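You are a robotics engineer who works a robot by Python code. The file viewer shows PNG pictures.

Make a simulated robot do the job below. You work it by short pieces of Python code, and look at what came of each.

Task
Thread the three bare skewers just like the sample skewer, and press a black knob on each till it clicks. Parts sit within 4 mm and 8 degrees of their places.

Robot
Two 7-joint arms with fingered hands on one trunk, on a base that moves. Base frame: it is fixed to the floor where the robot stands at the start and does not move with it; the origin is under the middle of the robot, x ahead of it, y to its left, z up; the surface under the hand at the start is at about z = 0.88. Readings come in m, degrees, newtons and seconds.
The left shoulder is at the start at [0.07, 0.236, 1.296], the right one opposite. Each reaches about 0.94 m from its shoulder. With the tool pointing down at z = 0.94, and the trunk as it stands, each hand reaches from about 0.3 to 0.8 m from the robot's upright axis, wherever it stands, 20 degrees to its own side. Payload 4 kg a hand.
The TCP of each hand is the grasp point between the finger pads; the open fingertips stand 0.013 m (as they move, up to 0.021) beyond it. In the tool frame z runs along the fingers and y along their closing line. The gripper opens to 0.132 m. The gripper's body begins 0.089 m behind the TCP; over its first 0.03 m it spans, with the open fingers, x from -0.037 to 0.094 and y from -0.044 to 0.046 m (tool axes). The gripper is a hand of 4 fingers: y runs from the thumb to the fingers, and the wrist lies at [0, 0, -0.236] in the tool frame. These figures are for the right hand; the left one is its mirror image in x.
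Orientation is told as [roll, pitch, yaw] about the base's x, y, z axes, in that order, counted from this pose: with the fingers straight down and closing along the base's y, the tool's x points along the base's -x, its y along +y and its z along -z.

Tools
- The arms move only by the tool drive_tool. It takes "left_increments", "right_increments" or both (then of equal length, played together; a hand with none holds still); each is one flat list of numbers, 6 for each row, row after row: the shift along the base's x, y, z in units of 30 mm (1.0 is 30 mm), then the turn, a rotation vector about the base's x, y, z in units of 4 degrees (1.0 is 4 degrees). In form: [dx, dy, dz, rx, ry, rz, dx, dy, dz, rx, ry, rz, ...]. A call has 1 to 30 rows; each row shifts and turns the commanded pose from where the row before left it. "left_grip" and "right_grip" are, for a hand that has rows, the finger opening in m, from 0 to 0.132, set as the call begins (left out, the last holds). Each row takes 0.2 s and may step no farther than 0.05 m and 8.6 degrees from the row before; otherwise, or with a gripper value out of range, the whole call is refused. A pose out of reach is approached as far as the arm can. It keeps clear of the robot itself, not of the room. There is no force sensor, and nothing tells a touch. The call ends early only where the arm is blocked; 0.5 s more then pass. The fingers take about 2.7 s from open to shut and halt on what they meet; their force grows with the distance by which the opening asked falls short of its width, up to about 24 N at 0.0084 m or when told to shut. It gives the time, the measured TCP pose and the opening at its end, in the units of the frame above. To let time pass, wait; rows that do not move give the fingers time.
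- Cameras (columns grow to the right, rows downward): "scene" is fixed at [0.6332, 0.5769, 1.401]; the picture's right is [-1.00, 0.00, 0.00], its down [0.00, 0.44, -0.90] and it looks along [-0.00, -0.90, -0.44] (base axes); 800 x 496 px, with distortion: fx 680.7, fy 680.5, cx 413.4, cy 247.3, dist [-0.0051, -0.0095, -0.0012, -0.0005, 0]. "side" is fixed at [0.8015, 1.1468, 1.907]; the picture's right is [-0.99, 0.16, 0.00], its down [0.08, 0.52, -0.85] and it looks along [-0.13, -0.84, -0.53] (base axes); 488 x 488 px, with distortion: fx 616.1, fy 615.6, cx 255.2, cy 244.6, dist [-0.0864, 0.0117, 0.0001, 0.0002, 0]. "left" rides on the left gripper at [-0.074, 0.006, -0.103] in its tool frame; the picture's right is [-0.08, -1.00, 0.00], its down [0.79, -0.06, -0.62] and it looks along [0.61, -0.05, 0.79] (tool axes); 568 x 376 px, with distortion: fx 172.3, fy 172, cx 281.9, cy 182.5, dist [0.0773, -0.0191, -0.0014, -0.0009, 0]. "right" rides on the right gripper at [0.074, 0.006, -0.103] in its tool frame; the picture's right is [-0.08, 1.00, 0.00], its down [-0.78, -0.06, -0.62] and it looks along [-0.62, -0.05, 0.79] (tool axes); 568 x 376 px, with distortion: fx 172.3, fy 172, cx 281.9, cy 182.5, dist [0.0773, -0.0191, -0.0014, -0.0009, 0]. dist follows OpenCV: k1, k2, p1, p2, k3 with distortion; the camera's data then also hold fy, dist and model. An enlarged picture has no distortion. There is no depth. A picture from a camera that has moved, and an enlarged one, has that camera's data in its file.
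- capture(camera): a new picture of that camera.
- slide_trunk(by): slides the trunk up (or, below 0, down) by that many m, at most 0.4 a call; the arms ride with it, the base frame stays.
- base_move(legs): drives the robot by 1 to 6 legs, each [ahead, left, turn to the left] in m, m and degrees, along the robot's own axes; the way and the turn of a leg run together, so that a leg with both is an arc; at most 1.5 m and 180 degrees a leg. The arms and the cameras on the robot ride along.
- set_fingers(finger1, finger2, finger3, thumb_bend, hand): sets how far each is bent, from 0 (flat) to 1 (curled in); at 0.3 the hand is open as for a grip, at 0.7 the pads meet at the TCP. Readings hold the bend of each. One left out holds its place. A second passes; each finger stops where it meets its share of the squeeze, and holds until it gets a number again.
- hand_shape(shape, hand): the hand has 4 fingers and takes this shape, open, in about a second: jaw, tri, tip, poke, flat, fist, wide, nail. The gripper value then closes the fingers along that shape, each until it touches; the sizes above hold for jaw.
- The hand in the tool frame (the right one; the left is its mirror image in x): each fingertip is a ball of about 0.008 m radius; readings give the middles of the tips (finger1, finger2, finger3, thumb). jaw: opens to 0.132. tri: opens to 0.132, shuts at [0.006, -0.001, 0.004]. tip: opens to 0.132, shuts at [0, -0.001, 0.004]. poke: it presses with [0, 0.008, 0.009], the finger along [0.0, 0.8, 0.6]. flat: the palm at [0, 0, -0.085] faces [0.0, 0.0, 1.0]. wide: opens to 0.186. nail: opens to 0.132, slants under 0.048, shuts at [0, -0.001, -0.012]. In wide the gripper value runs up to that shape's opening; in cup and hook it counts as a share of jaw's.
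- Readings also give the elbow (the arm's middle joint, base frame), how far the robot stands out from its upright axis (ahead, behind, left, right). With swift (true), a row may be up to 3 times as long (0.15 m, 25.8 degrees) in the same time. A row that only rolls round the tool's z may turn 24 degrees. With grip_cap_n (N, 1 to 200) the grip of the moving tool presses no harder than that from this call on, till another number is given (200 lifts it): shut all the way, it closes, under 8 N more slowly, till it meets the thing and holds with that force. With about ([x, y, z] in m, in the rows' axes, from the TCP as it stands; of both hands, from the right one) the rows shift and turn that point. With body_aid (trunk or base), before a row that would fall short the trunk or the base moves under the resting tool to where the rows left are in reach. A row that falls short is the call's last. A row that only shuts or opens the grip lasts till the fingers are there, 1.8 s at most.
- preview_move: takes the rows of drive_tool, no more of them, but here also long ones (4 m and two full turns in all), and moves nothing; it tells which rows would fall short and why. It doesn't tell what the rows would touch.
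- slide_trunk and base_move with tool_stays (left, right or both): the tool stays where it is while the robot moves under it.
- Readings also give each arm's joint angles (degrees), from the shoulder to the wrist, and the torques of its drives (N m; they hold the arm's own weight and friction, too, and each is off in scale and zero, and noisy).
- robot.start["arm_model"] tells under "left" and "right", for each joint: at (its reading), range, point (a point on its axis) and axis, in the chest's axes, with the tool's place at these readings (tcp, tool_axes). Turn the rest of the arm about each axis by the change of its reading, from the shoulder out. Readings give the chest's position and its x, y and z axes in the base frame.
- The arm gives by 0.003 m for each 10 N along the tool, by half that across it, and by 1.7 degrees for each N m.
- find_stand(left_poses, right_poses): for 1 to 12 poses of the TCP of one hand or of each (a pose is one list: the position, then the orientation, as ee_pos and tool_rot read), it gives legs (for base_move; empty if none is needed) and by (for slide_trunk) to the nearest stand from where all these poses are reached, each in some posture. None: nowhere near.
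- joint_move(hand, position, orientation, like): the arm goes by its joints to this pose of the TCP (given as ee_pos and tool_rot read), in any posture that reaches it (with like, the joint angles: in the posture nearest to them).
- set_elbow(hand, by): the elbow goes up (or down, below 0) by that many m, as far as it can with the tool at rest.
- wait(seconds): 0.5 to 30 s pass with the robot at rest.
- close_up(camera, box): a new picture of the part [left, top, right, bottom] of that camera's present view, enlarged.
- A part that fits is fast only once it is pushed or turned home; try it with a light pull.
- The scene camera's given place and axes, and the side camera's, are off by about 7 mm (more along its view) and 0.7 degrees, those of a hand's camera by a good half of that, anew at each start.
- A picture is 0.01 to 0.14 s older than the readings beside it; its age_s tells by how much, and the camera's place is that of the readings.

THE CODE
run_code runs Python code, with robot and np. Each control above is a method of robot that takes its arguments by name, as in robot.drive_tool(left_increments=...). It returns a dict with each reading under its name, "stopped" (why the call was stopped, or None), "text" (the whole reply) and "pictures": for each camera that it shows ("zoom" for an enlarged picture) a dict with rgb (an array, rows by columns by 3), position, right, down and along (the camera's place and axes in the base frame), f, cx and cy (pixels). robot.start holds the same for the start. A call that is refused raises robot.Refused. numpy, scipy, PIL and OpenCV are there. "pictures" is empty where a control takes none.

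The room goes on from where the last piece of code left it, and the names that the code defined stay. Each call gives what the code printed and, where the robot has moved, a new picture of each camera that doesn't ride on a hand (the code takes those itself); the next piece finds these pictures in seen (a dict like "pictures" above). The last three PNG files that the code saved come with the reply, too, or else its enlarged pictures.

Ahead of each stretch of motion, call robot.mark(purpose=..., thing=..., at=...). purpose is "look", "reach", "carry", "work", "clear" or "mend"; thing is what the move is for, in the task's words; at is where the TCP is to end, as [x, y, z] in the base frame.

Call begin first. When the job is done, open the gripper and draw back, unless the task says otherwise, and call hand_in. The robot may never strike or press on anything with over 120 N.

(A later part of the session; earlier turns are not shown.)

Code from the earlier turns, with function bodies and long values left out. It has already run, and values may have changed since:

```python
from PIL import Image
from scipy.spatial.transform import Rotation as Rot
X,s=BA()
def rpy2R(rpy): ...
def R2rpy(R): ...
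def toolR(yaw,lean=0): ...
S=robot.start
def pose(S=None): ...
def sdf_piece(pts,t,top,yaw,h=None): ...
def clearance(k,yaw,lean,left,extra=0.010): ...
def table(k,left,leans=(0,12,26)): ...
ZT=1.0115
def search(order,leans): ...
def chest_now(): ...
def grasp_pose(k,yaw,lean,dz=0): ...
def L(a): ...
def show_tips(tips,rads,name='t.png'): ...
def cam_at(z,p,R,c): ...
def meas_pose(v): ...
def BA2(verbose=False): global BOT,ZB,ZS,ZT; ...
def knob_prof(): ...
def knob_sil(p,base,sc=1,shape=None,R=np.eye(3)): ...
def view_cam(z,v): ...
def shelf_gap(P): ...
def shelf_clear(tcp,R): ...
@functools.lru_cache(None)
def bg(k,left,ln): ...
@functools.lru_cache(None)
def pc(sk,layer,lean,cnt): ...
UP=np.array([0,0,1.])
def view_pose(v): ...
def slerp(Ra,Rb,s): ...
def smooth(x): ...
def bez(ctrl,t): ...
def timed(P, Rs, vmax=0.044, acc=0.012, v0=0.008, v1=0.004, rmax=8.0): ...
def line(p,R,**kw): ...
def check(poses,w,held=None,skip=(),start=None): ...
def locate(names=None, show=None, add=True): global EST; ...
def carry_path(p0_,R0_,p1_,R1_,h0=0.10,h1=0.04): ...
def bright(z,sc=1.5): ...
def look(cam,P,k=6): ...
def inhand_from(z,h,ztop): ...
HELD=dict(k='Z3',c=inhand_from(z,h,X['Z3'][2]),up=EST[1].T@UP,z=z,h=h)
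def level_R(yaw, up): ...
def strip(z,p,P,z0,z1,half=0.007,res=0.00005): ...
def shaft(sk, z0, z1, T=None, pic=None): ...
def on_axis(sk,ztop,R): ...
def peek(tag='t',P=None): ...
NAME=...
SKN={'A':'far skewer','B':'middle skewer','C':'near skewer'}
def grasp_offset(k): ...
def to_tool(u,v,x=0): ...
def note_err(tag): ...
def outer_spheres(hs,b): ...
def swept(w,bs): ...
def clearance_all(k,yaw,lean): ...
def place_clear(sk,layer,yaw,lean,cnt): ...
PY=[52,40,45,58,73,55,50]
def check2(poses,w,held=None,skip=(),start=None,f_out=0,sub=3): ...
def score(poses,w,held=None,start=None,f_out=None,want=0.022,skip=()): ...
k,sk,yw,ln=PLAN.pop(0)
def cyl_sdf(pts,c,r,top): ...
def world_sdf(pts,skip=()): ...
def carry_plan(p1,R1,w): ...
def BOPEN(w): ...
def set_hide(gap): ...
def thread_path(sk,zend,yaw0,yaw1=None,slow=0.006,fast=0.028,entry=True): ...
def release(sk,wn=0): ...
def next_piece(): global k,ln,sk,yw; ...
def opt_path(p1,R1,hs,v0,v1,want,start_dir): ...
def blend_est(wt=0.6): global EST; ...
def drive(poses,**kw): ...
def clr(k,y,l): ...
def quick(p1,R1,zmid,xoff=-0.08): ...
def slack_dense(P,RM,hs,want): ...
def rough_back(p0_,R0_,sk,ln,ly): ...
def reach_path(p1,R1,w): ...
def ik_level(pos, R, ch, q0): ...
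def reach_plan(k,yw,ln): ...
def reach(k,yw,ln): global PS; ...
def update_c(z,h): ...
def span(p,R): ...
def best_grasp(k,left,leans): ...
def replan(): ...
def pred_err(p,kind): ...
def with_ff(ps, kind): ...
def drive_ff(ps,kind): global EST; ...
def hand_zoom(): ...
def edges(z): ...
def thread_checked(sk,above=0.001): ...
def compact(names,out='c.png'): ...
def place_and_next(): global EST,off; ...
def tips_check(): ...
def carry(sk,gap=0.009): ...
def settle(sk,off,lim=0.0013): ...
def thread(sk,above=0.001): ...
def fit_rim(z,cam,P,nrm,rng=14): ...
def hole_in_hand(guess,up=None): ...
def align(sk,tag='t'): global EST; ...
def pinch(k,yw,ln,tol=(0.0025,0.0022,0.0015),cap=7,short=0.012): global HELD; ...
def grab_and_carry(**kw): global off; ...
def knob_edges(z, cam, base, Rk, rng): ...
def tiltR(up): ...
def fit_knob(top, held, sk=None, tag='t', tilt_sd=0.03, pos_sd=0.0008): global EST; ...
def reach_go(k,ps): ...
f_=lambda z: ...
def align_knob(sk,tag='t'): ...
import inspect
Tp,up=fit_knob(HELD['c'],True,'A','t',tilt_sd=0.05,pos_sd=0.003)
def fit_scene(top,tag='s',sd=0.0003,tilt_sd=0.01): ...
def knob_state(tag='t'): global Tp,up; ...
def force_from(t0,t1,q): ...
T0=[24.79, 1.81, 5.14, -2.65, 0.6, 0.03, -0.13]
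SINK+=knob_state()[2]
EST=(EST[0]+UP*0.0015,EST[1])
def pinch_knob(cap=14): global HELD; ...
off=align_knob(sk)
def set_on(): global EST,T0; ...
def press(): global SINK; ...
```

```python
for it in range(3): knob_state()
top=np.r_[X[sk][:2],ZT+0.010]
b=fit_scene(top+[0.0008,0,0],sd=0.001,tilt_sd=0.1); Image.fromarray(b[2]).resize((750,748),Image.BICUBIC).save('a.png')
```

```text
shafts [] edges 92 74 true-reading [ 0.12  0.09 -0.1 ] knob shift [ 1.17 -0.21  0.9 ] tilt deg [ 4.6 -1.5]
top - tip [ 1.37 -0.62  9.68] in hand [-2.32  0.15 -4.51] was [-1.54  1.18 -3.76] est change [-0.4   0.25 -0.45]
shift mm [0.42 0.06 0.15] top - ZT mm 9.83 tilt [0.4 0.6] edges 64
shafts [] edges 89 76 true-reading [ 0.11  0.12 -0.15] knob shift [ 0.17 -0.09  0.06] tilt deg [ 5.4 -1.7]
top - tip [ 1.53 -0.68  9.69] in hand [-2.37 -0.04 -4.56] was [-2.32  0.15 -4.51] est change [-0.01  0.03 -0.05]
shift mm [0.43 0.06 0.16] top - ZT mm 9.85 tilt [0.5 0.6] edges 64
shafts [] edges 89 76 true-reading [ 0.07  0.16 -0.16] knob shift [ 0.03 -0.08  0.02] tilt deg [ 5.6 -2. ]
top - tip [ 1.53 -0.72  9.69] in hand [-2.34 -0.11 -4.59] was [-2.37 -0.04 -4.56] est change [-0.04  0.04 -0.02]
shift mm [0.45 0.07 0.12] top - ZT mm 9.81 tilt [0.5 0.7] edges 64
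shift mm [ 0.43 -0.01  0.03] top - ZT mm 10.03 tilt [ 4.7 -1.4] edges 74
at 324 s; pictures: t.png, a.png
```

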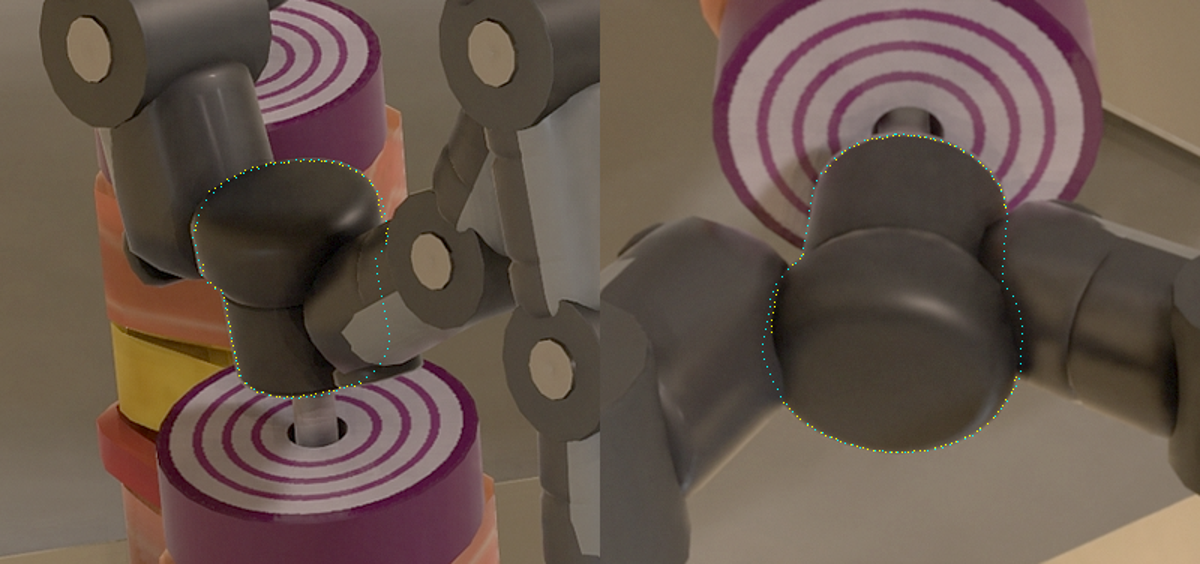

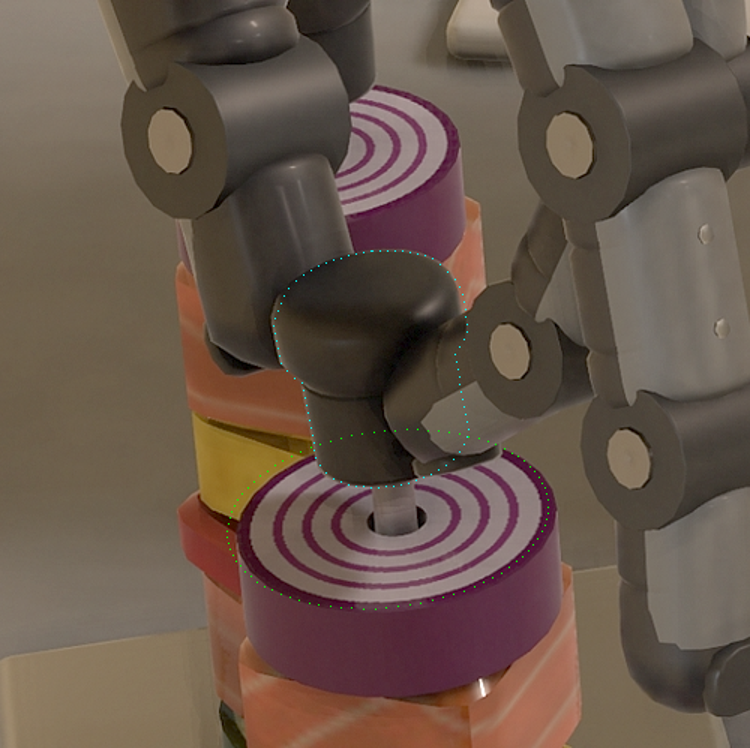

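```python
R=EST[1]; p0=EST[0].copy(); d=np.array([-0.0018,0.0009,-0.001]); SINK=0.0073
r=drive([(p0+d*f_,R) for f_ in (0.5,1,1)]); print(r['right_fingertips'],force_from(T0,S['right_joint torques'],S['right_joint angles']))
SINK+=knob_state()[2]; knob_state(); print(SINK)
```

```text
t 325.0 rows 3 stopped None read-goal mm [ 1.3 -0.7  1.4] deg [ 0.2 -0.1 -0.1] w 0.0169 q [  95.   11. -106.   64.  -66.    9.   14.] elbow [0.5157, -0.3121, 1.3767] shelf 0.058
[[0.024, 0.0877, -0.001], [-0.0004, 0.0144, 0.0044], [-0.023, 0.0771, 0.0039], [0.0003, -0.0153, 0.0017]] (array([ 4.8, -3.5, 15.2]), array([-0.4 ,  0.67,  0.81,  0.37,  0.14, -0.32,  0.06]))
shafts [] edges 89 77 true-reading [ 0.51  0.25 -0.26] knob shift [ 0.32 -0.07  0.17] tilt deg [ 5.1 -1.9]
top - tip [ 1.28 -0.1  10.09] in hand [-2.53 -0.41 -4.73] was [-2.34 -0.11 -4.59] est change [ 1.24 -0.19  1.22]
shift mm [ 0.46  0.07 -0.21] top - ZT mm 9.89 tilt [0.6 0.4] edges 69
shafts [] edges 91 70 true-reading [ 0.48  0.24 -0.21] knob shift [ 0.03 -0.06 -0.11] tilt deg [ 5.1 -2.3]
top - tip [ 1.28 -0.18 10.03] in hand [-2.48 -0.47 -4.63] was [-2.53 -0.41 -4.73] est change [-0.03 -0.02  0.04]
shift mm [ 0.44  0.06 -0.16] top - ZT mm 9.88 tilt [0.7 0.4] edges 70
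0.008521532988532116
at 325 s; pictures: scene, side, t.png, a.png
```

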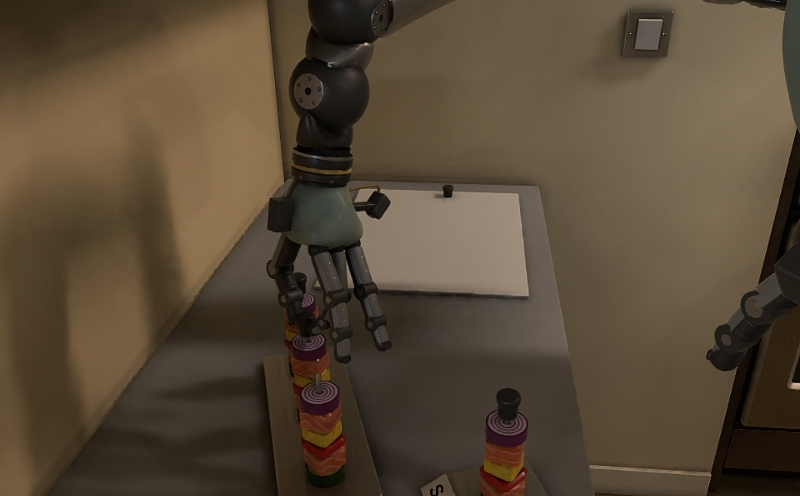

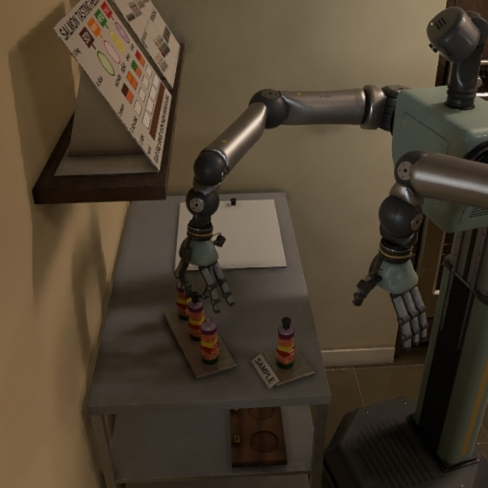

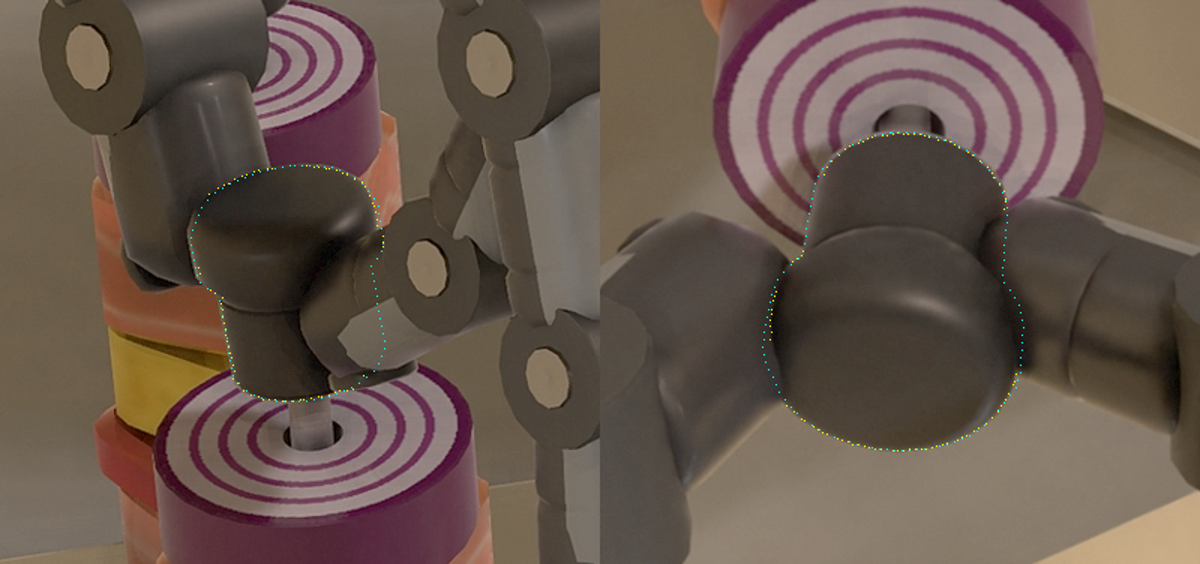

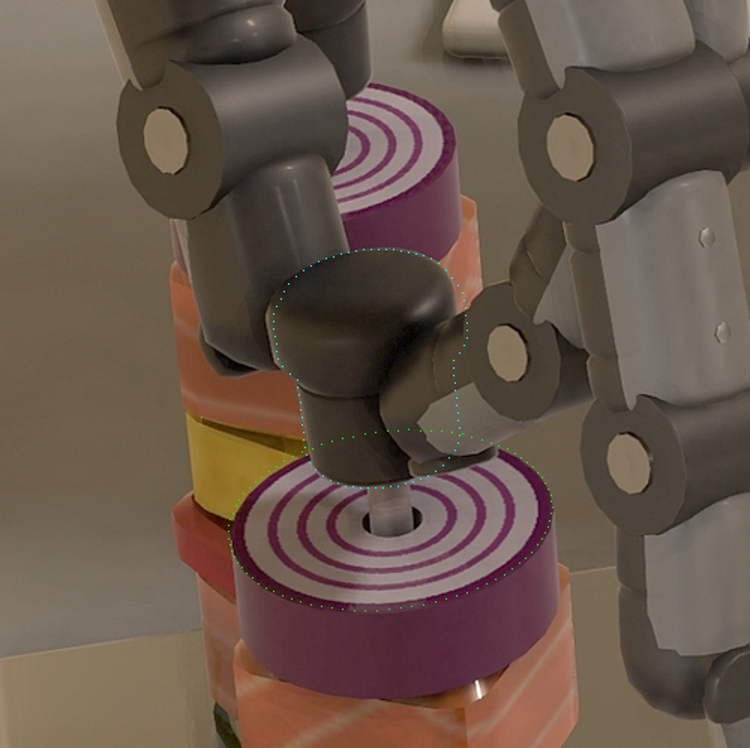

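```python
def pull(lat=np.zeros(3)):
    global EST
    R=EST[1]; p0=EST[0].copy()
    robot.mark(purpose='work',thing='try the '+NAME['K']+' on the '+SKN[sk]+' with a light pull',at=L(p0+UP*0.004))
    r=drive([(p0+(UP*SINK+lat)*f_,R) for f_ in (0.4,0.8,1)]); print(force_from(T0,S['right_joint torques'],S['right_joint angles']))
    p1=EST[0].copy()
    r=drive([(p1+UP*z,R) for z in (0.0,0.002,0.004,0.0055)],cap=4)
    print(r['right_fingertips'],force_from(T0,S['right_joint torques'],S['right_joint angles']))
    knob_state(); knob_state(); rose=(EST[0]-p0); print('hand rose mm',(rose*1000).round(2)); return rose
rose=pull(np.array([0.0025,-0.001,0]))
```

```text
t 326.0 rows 3 stopped None read-goal mm [-4.3  0.  -8.3] deg [-0.2  0.6  0. ] w 0.0171 q [  96.   11. -106.   64.  -66.    9.   13.] elbow [0.5168, -0.313, 1.3751] shelf 0.056
(array([ 2.9, -0.9, -0.2]), array([-0.07,  0.32,  0.19,  0.49,  0.19, -0.41,  0.07]))
t 327.2 rows 4 stopped None read-goal mm [-3.9 -0.1 -8.3] deg [-0.1  0.6  0.1] w 0.0138 q [  96.   11. -106.   64.  -67.    9.   14.] elbow [0.5153, -0.3089, 1.3788] shelf 0.054
[[0.0227, 0.0882, -0.0007], [0.0001, 0.0146, 0.0063], [-0.023, 0.0784, 0.003], [0.0003, -0.0187, 0.004]] (array([ 2.2, -1.2, -1. ]), array([-0.02,  0.1 ,  0.06,  0.17,  0.06, -0.14,  0.04]))
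shafts ['C'] edges 91 24 true-reading [0.44 0.09 0.44] knob shift [ 1.52 -0.75 -2.79] tilt deg [ 7.2 -3.3]
top - tip [ 2.22 -1.74 13.59] in hand [-2.28 -2.14 -1.83] was [-2.48 -0.47 -4.63] est change [-3.13  0.17 -7.66]
shift mm [ 0.42  0.05 -0.92] top - ZT mm 12.67 tilt [1.1 0.7] edges 66
shafts ['C'] edges 94 65 true-reading [ 0.24  0.39 -0.84] knob shift [-0.11  0.01 -0.01] tilt deg [ 6.7 -3.7]
top - tip [ 1.91 -1.43 12.3 ] in hand [-2.21 -2.05 -1.83] was [-2.28 -2.14 -1.83] est change [-0.2   0.3  -1.28]
shift mm [0.47 0.07 0.4 ] top - ZT mm 12.71 tilt [1.4 0.7] edges 66
hand rose mm [-0.84 -0.53  5.08]
at 327 s; pictures: scene, side, t.png, a.png
```

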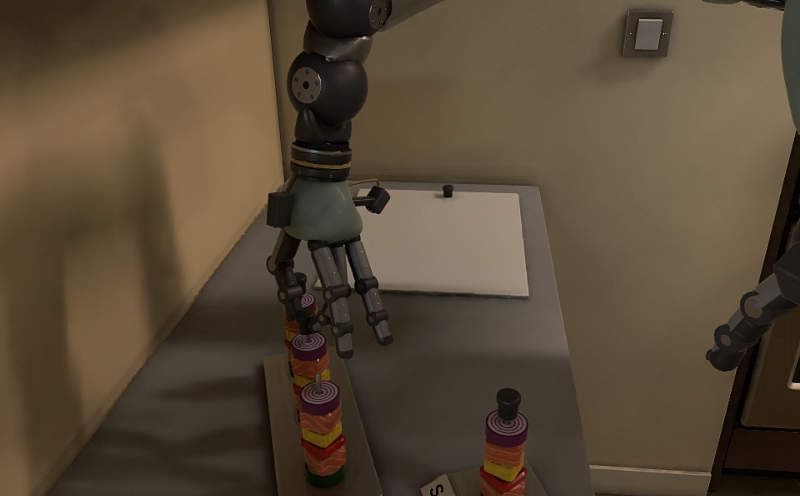

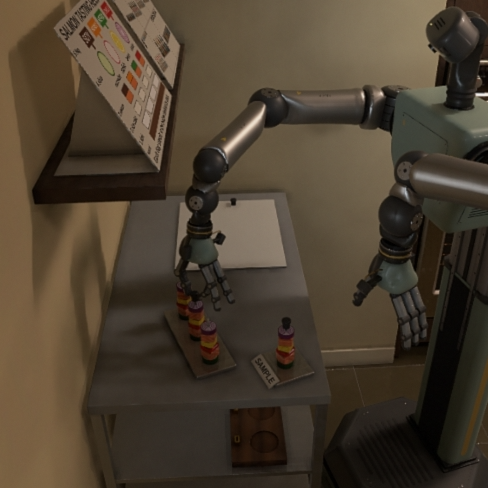

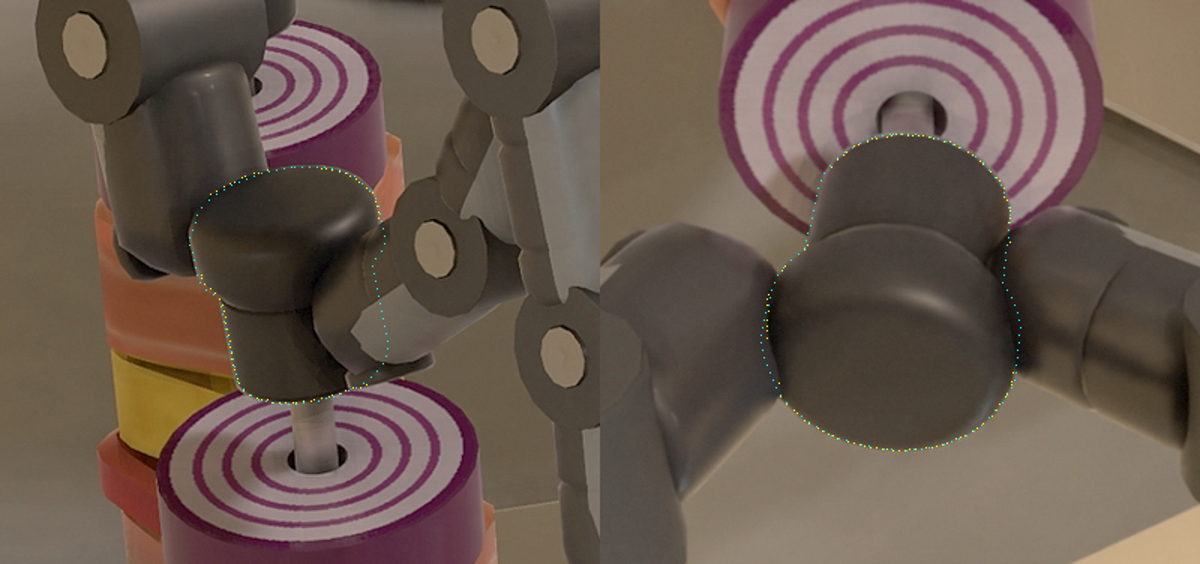

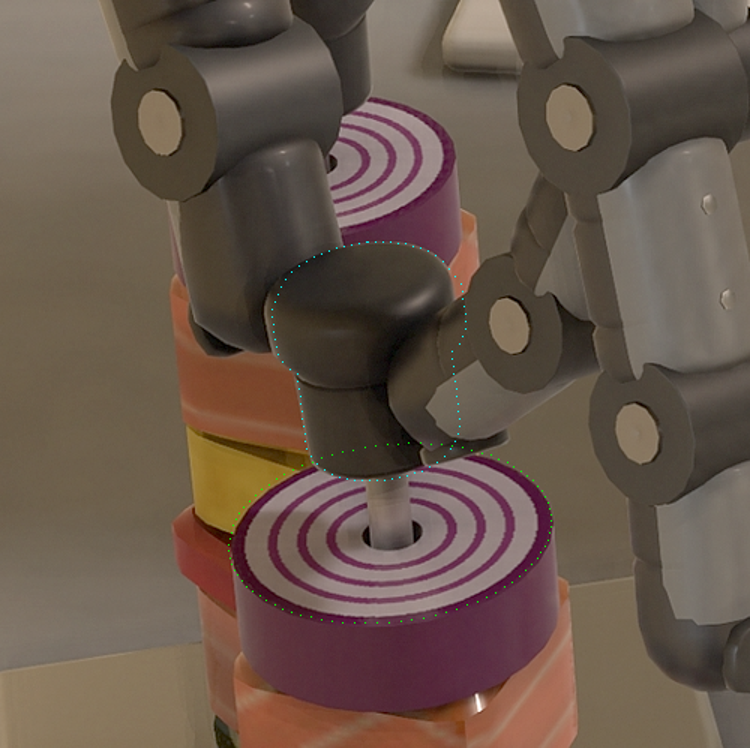

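```python
R0=EST[1]; R1=level_R(PY[6],HELD['up']); m=HELD['c']-0.022*HELD['up']; M0=EST[0]+R0@m
print('mouth - tip',((M0-X[sk])*1000).round(2),'turn',np.degrees(Rot.from_matrix(R1@R0.T).as_rotvec()).round(1),'shelf',shelf_clear(EST[0]+UP*0.02,R1))
M1=X[sk]+UP*0.006; ps=[]
for f_,g_ in ((0.08,0.15),(0.25,0.4),(0.5,0.65),(0.75,0.85),(0.92,0.97),(1,1),(1,1)):
    R=slerp(R0,R1,g_); ps.append((M0+(M1-M0)*f_-R@m,R))
robot.mark(purpose='mend',thing='lift the loose '+NAME['K']+' clear of the '+SKN[sk]+' and stand it upright',at=L(ps[-1][0]))
r=drive(ps,cap=22); print(r['right_fingertips'],r['right_bend'])
HELD['hide']=0.01
for it in range(3):
    Tp,up=fit_knob(HELD['c'],True,sk,'t',tilt_sd=0.06,pos_sd=0.002); HELD['c']=EST[1].T@(Tp-EST[0]); HELD['up']=EST[1].T@up
off=align_knob(sk)
```

```text
mouth - tip [-0.67 -0.02 -9.5 ] turn [-0.5 -7.9 50.4] shelf 0.014905561920961131
Traceback (most recent call last):
  File "code118", line 7, in <module>
    r=drive(ps,cap=22); print(r['right_fingertips'],r['right_bend'])
  File "code57", line 4, in drive
    d=poses[-1][0]-EST[0]; r=_drive(poses,**kw); CMD[0]=CMD[0]+d; return r
                             ~~~~~~^^^^^^^^^^^^
  File "code31", line 57, in drive
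    assert len(a)<=30 and np.linalg.norm(a[:,:3],axis=1).max()*0.03<0.0499 and np.linalg.norm(a[:,3:],axis=1).max()*4<8.6,(len(a),a)
           ^^^^^^^^^^^^^^^^^^^^^^^^^^^^^^^^^^^^^^^^^^^^^^^^^^^^^^^^^^^^^^^^^^^^^^^^^^^^^^^^^^^^^^^^^^^^^^^^^^^^^^^^^^^^^^
AssertionError: (7, array([[-0.00543264, -0.00023694,  0.0412333 , -0.01744299, -0.29730782,
         1.88878638],
       [-0.00794577, -0.00245956,  0.08734609, -0.02907165, -0.49551303,
         3.1479773 ],
       [-0.00530369, -0.0048957 ,  0.12830779, -0.02907165, -0.49551303,
         3.1479773 ],
       [-0.00214772, -0.00551177,  0.12823996, -0.02325732, -0.39641043,
         2.51838184],
       [-0.00031102, -0.0039099 ,  0.08718831, -0.01395439, -0.23784626,
         1.5110291 ],
       [ 0.00082378, -0.00101726,  0.04116825, -0.0034886 , -0.05946156,
         0.37775728],
       [ 0.        ,  0.        ,  0.        ,  0.        ,  0.        ,
         0.        ]]))
at 327 s; pictures: none, as the robot has not moved
```

```python
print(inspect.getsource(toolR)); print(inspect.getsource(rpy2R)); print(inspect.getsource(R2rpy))
import dis, types
def gl(code):
    s={i.argval for i in dis.get_instructions(code) if i.opname=='LOAD_GLOBAL'}
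    for c_ in code.co_consts:
        if isinstance(c_,types.CodeType): s|=gl(c_)
    return s
for n_,v_ in list(globals().items()):
    if inspect.isfunction(v_) and v_.__globals__ is globals():
        h_=gl(v_.__code__)&{'R0','R1','M0','M1','m','d','p0','p1','T0','a','b','top','lat','R','r','ps','f','f_','g_','h0','c0','E_','z1','z2','rose','kq','SINK','it','tq0'}
        if h_: print(n_,h_)
```

```text
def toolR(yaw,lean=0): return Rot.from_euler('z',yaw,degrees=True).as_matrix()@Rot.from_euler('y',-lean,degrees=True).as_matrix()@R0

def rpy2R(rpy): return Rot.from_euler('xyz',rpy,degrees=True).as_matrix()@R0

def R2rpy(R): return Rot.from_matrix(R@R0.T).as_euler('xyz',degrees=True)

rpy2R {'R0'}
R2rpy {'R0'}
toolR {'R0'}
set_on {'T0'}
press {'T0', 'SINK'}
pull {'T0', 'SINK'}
at 327 s; pictures: none, as the robot has not moved
```

```python
R0=np.diag([-1.,1,-1]); print(R2rpy(EST[1]).round(1),S['right_tool_rot'],np.degrees(Rot.from_matrix(pose()[1]@EST[1].T).as_rotvec()).round(2))
def lift_clear():
    global off,Tp,up
    Ra=EST[1]; Rb=level_R(PY[6],HELD['up']); m=HELD['c']-0.022*HELD['up']; Ma=EST[0]+Ra@m; turn=np.degrees(Rot.from_matrix(Rb@Ra.T).as_rotvec())
    print('mouth - tip',((Ma-X[sk])*1000).round(2),'turn',turn.round(1),'shelf',shelf_clear(EST[0]+UP*0.02,Rb)); assert np.linalg.norm(turn)<10 and shelf_clear(EST[0]+UP*0.02,Rb)>0.01
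    Mb=X[sk]+UP*0.006; ps=[]
    for f,g in ((0.08,0.15),(0.25,0.4),(0.5,0.65),(0.75,0.85),(0.92,0.97),(1,1),(1,1)):
        R=slerp(Ra,Rb,g); ps.append((Ma+(Mb-Ma)*f-R@m,R))
    robot.mark(purpose='mend',thing='lift the loose '+NAME['K']+' clear of the '+SKN[sk]+' and stand it upright',at=L(ps[-1][0]))
    r=drive(ps,cap=22); print(r['right_fingertips'],r['right_bend'])
    HELD['hide']=0.01
    for it in range(3):
        Tp,up=fit_knob(HELD['c'],True,sk,'t',tilt_sd=0.06,pos_sd=0.002); HELD['c']=EST[1].T@(Tp-EST[0]); HELD['up']=EST[1].T@up
    off=align_knob(sk)
lift_clear()
```

```text
[  0.4 -12.4  49.9] [0.4, -12.4, 49.8] [ 0.05  0.01 -0.06]
mouth - tip [-0.67 -0.02 -9.5 ] turn [-3.7 -6.7  0.1] shelf 0.06849331994078334
t 328.7 rows 7 stopped None read-goal mm [ 0.3  0.8 -0. ] deg [ 0.3  0.1 -0.2] w 0.0134 q [  98.   12. -106.   71.  -67.    1.   18.] elbow [0.5158, -0.3143, 1.3937] shelf 0.077
[[0.0238, 0.0776, 0.0035], [-0.0006, 0.0142, 0.0055], [-0.0225, 0.0781, 0.0034], [-0.0005, -0.017, 0.0034]] [0.26, 0.67, 0.26, 0.65]
shafts ['B', 'C'] edges 83 73 true-reading [-0.32  0.25 -0.47] knob shift [-0.63  0.49  1.11] tilt deg [ 1.3 -0.1]
shafts ['B', 'C'] edges 84 70 true-reading [-0.31  0.25 -0.44] knob shift [ 0.22  0.04 -0.03] tilt deg [2.  0.1]
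shafts ['B', 'C'] edges 88 70 true-reading [-0.31  0.26 -0.45] knob shift [-0.03 -0.06  0.01] tilt deg [ 2.  -0.2]
shafts ['B', 'C'] edges 85 77 true-reading [-0.35  0.21 -0.52] knob shift [-0.15  0.03  0.02] tilt deg [ 1.4 -0.1]
in hand [-2.5 -1.4 -3. ] mouth - tip mm [-1.47  1.53  6.94] top - tip [-0.91  1.51 28.93]
at 329 s; pictures: scene, side, t.png
```

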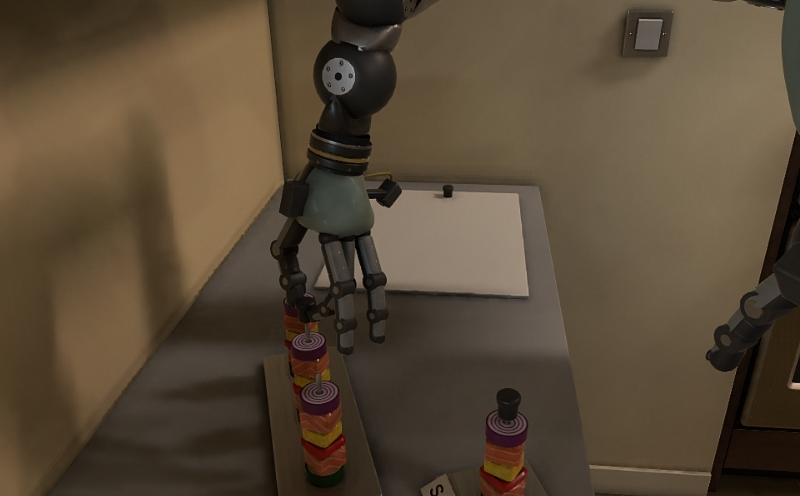

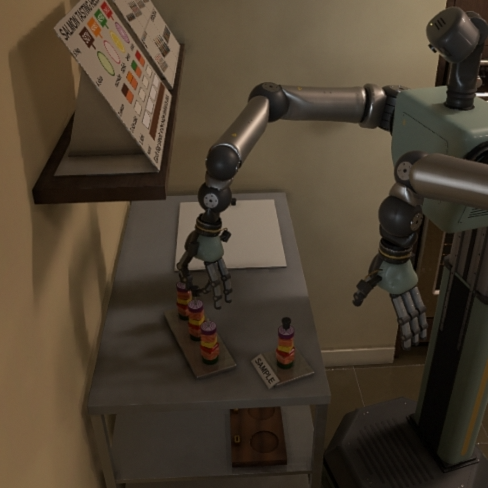

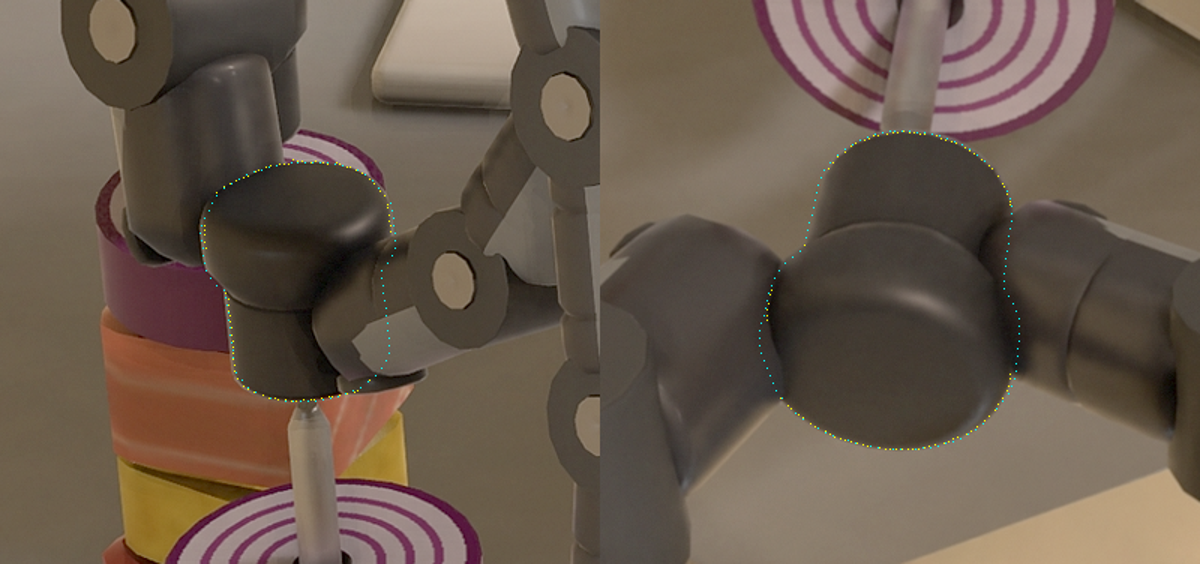

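```python
def set_on(purpose='carry',gs=(0.0055,0.0025,-0.0005,-0.0035,-0.006)):
    global EST,T0
    EST=(EST[0]-0.1*np.r_[off[:2],0],EST[1])
    R=slerp(EST[1],level_R(PY[6],HELD['up']),0.9); turn=np.degrees(Rot.from_matrix(R@EST[1].T).as_rotvec()); print('turn',turn.round(2)); assert np.linalg.norm(turn)<6
    u=R@HELD['up']; sh=np.r_[0.022*u[:2],0]
    ps=[(on_axis(sk,ZT+0.022+g,R)+sh,R) for g in gs]
    robot.mark(purpose=purpose,thing=NAME['K']+' onto the '+SKN[sk],at=L(ps[-1][0]))
    r=drive(ps); T0=r['right_joint torques']; print(r['right_fingertips'],T0); HELD['hide']=0.02
    knob_state(); knob_state()
set_on('mend',(0.005,0.0028,0.0,-0.003,-0.006))
```

```text
turn [-0.03 -1.29  0.21]
t 330.0 rows 5 stopped None read-goal mm [-0.5 -0.6  0.3] deg [ 0.  -0.1  0.3] w 0.0134 q [  97.   12. -107.   72.  -66.   -1.   18.] elbow [0.5144, -0.3167, 1.3841] shelf 0.084
[[0.0238, 0.0776, 0.0035], [-0.0006, 0.0142, 0.0055], [-0.0225, 0.0781, 0.0034], [-0.0005, -0.017, 0.0034]] [25.46, 2.74, 4.65, -2.94, 0.44, -0.07, -0.2]
shafts [] edges 83 70 true-reading [ 0.59  0.21 -0.03] knob shift [ 0.05 -0.13  0.01] tilt deg [ 0.5 -0.7]
top - tip [ 0.3  -0.48 16.38] in hand [-2.43 -1.54 -3.  ] was [-2.5  -1.42 -2.99] est change [ 0.2  -0.35  0.38]
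shift mm [0.1  0.03 0.24] top - ZT mm 16.63 tilt [-0.  -0.1] edges 69
shafts [] edges 84 69 true-reading [0.53 0.15 0.05] knob shift [ 0.13 -0.1  -0.11] tilt deg [ 0.7 -1.4]
top - tip [ 0.37 -0.63 16.36] in hand [-2.4  -1.69 -2.87] was [-2.43 -1.54 -3.  ] est change [-0.07 -0.06  0.09]
shift mm [0.12 0.03 0.24] top - ZT mm 16.6 tilt [0.  0.1] edges 69
at 330 s; pictures: scene, side, t.png, a.png
```

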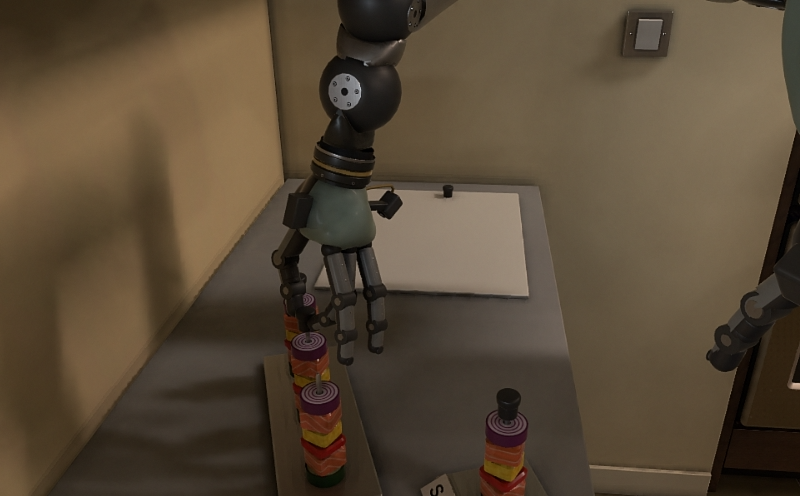

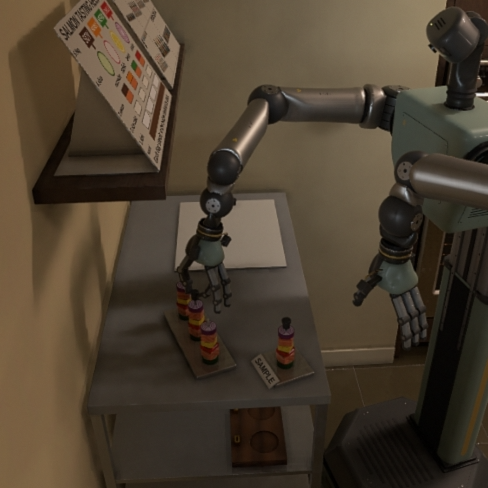

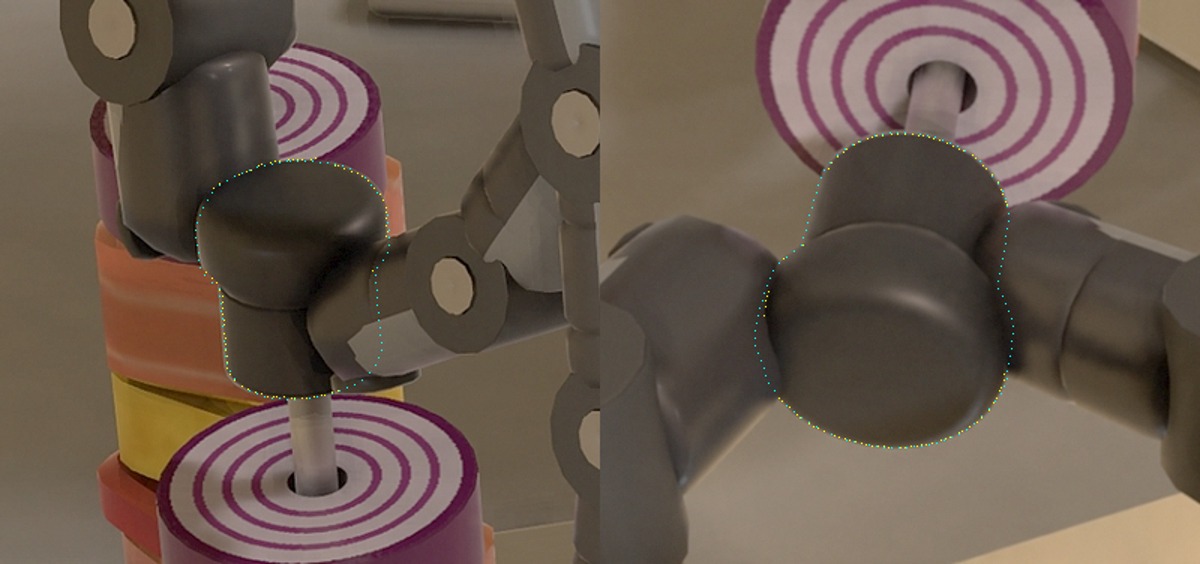

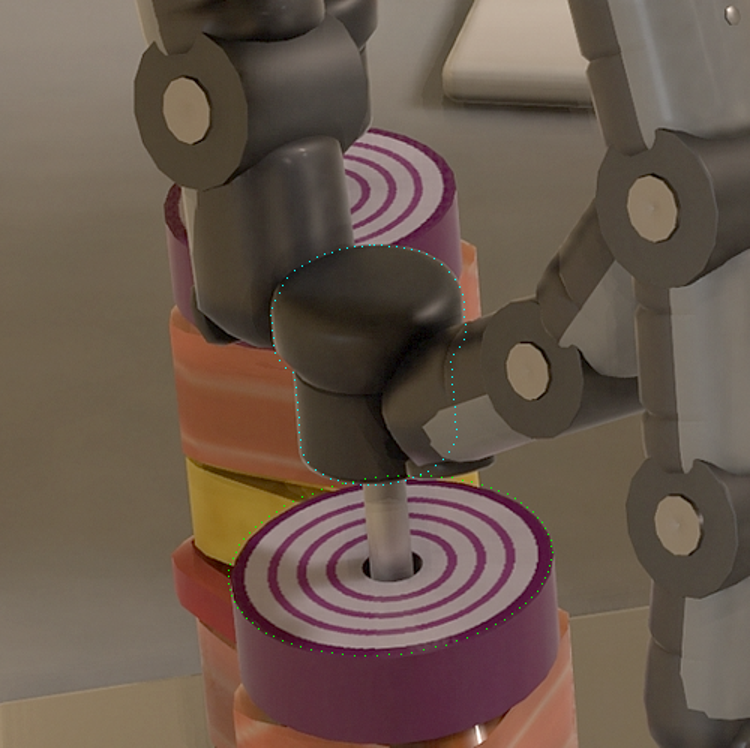

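```python
def press(bias=np.zeros(3),zend=-0.004):
    global SINK
    R=EST[1]; p0=EST[0].copy(); lat=np.r_[-(Tp-X[sk])[:2]*0.6,0]; h0=(Tp-X[sk])[2]
    ps=[(p0+lat+bias*f_+UP*(z-h0),R) for f_,z in ((0,0.0135),(0,0.0105),(0.3,0.0075),(0.6,0.004),(0.8,0.0005),(1,zend+0.0015),(1,zend),(1,zend))]
    robot.mark(purpose='work',thing='press the '+NAME['K']+' home on the '+SKN[sk],at=L(on_axis(sk,ZT+0.010,R)))
    r=drive(ps,cap=24); print(r['right_fingertips'],force_from(T0,S['right_joint torques'],S['right_joint angles']))
    SINK=knob_state()[2]; SINK+=knob_state()[2]; SINK+=knob_state()[2]; print('sink',SINK)
press(np.array([-0.0004,0.0002,0]))
```

```text
t 331.8 rows 8 stopped None read-goal mm [-0.6 -0.5 11.1] deg [ 0.2 -0.6 -0.2] w 0.0166 q [  96.   12. -107.   72.  -65.   -2.   18.] elbow [0.5187, -0.3187, 1.3777] shelf 0.090
[[0.0238, 0.0776, 0.0035], [0.0001, 0.0131, 0.0041], [-0.0225, 0.0781, 0.0034], [-0.0005, -0.017, 0.0034]] (array([-4.4, -5.2, 25.7]), array([-0.08, -0.34,  0.15, -0.53, -0.5 ,  0.09,  0.07]))
shafts [] edges 92 69 true-reading [ 0.38  0.23 -0.17] knob shift [-0.23 -0.02  2.43] tilt deg [0.5 0.7]
top - tip [-0.03 -0.13  9.73] in hand [-2.89 -1.89 -5.26] was [-2.4  -1.69 -2.87] est change [ 0.48 -0.04 11.27]
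shift mm [0.03 0.02 0.18] top - ZT mm 9.91 tilt [0.8 0.3] edges 72
shafts [] edges 94 72 true-reading [ 0.34  0.23 -0.22] knob shift [-0.27  0.09  0.04] tilt deg [-0.6  1.2]
top - tip [-0.35 -0.05  9.71] in hand [-2.8  -1.63 -5.36] was [-2.89 -1.89 -5.26] est change [-0.04 -0.01 -0.05]
shift mm [0.01 0.02 0.2 ] top - ZT mm 9.92 tilt [0.7 0.3] edges 72
shafts [] edges 93 74 true-reading [ 0.36  0.23 -0.21] knob shift [-0.02 -0.01  0.01] tilt deg [-0.6  1.1]
top - tip [-0.35 -0.06  9.74] in hand [-2.78 -1.62 -5.38] was [-2.8  -1.63 -5.36] est change [0.03 0.   0.02]
shift mm [0.02 0.02 0.18] top - ZT mm 9.92 tilt [0.8 0.2] edges 72
sink 0.011241302724104951
at 332 s; pictures: scene, side, t.png, a.png
```

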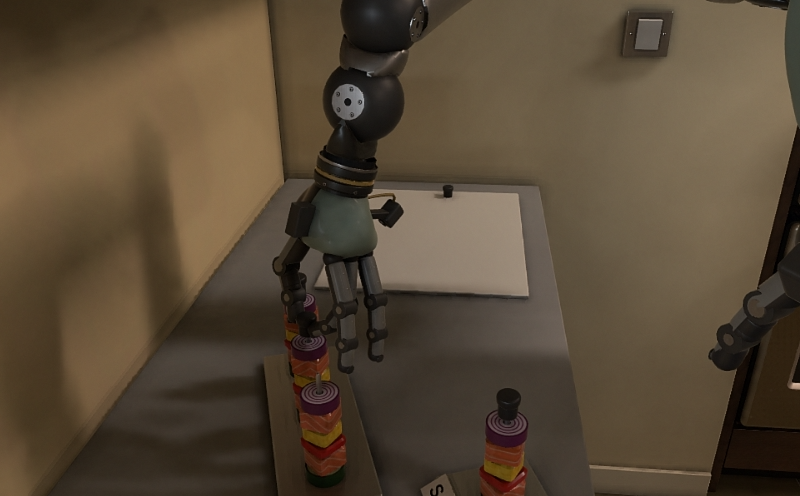

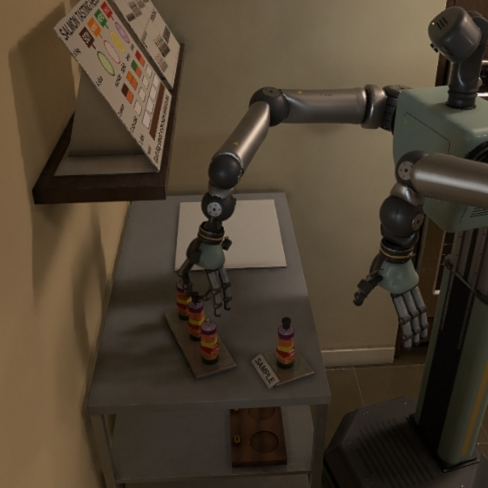

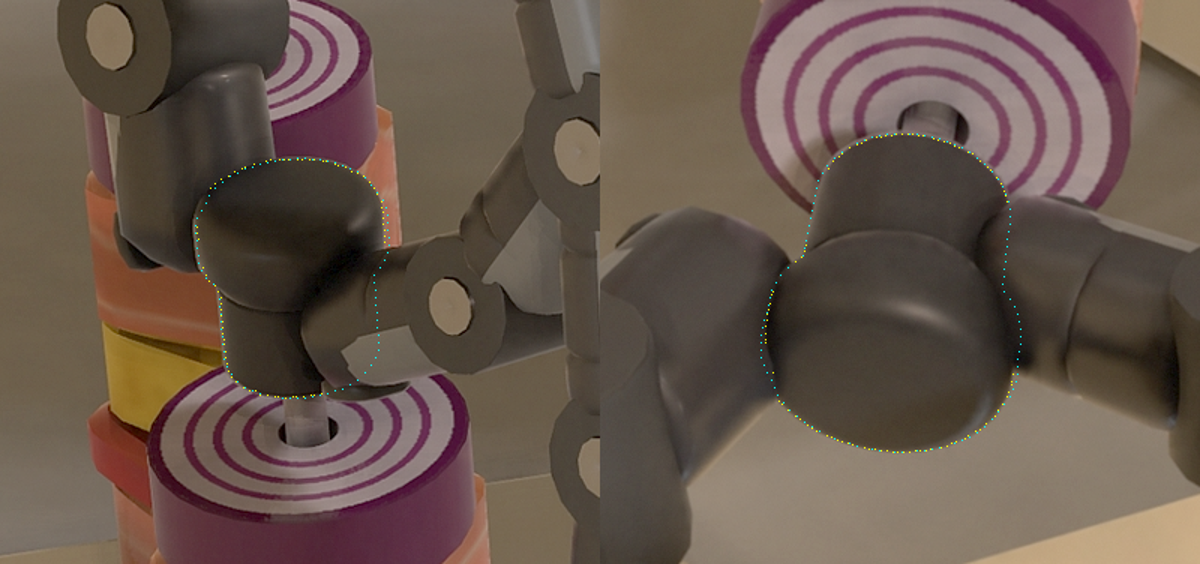

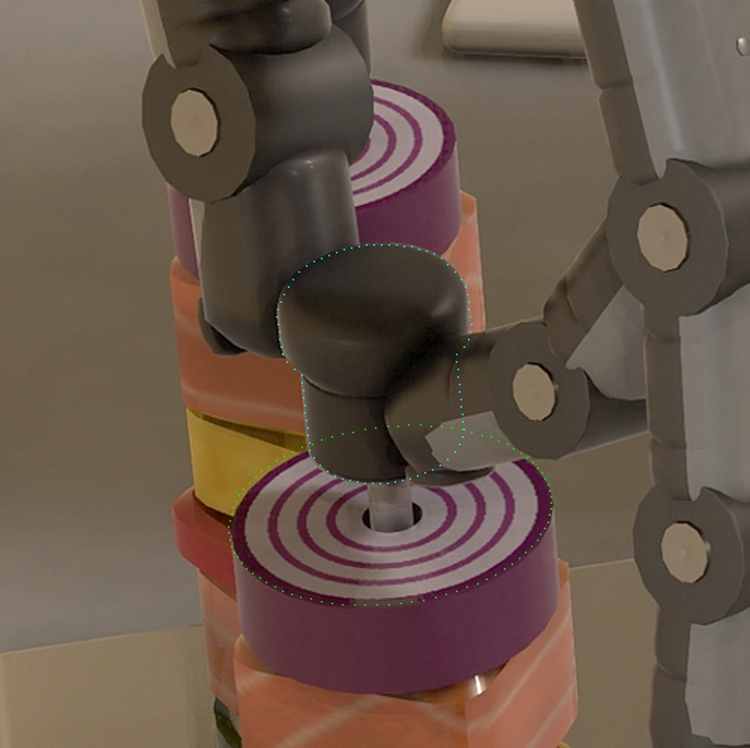

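```python
def pull(lat=np.zeros(3)):
    global EST
    R=EST[1]; p0=EST[0].copy()
    robot.mark(purpose='work',thing='try the '+NAME['K']+' on the '+SKN[sk]+' with a light pull',at=L(p0+UP*0.004))
    r=drive([(p0+(UP*SINK+lat)*f_,R) for f_ in (0.35,0.75,1)]); print(force_from(T0,S['right_joint torques'],S['right_joint angles']))
    p1=EST[0].copy()
    r=drive([(p1+UP*z,R) for z in (0.001,0.003,0.005,0.0065)],cap=4)
    print(r['right_fingertips'],force_from(T0,S['right_joint torques'],S['right_joint angles']))
    knob_state(); knob_state(); rose=(EST[0]-p0); print('hand rose mm',(rose*1000).round(2)); return rose
rose=pull()
```

```text
t 332.6 rows 3 stopped None read-goal mm [-0.5  0.  -9.5] deg [-0.3  0.3 -0. ] w 0.0163 q [  96.   12. -107.   72.  -65.   -2.   18.] elbow [0.5185, -0.3155, 1.3811] shelf 0.087
(array([ 1.3, -1.4,  2.5]), array([ 0.03, -0.14, -0.05, -0.15, -0.11,  0.08,  0.11]))
t 333.9 rows 4 stopped None read-goal mm [ -1.   -0.3 -13.4] deg [-0.2  0.6  0. ] w 0.0144 q [  96.   12. -107.   72.  -66.   -2.   18.] elbow [0.5167, -0.3165, 1.3805] shelf 0.085
[[0.0233, 0.0799, 0.003], [-0.0003, 0.0149, 0.007], [-0.0231, 0.0804, 0.0038], [0.0002, -0.0171, 0.0031]] (array([-0.1, -0.5, -8. ]), array([ 0.19, -0.12, -0.35,  0.09,  0.13,  0.05,  0.07]))
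shafts [] edges 86 23 true-reading [ 0.82 -0.33  0.67] knob shift [ 0.15 -0.1  -3.4 ] tilt deg [0.2 1.3]
top - tip [ 0.05 -1.1  11.71] in hand [-1.94 -1.32 -2.09] was [-2.78 -1.62 -5.38] est change [  0.17  -0.97 -12.36]
shift mm [-0.22 -0.03 -1.84] top - ZT mm 9.87 tilt [0.1 0.3] edges 78
shafts [] edges 89 77 true-reading [ 0.3   0.67 -0.89] knob shift [ 0.12  0.14 -0.27] tilt deg [-0.4  0.7]
top - tip [-0.35  0.04  9.88] in hand [-2.05 -1.29 -1.78] was [-1.94 -1.32 -2.09] est change [-0.52  1.   -1.56]
shift mm [-0.21 -0.03 -0.02] top - ZT mm 9.86 tilt [0.1 0.1] edges 76
hand rose mm [-0.35  0.04  3.83]
at 334 s; pictures: scene, side, t.png, a.png
```

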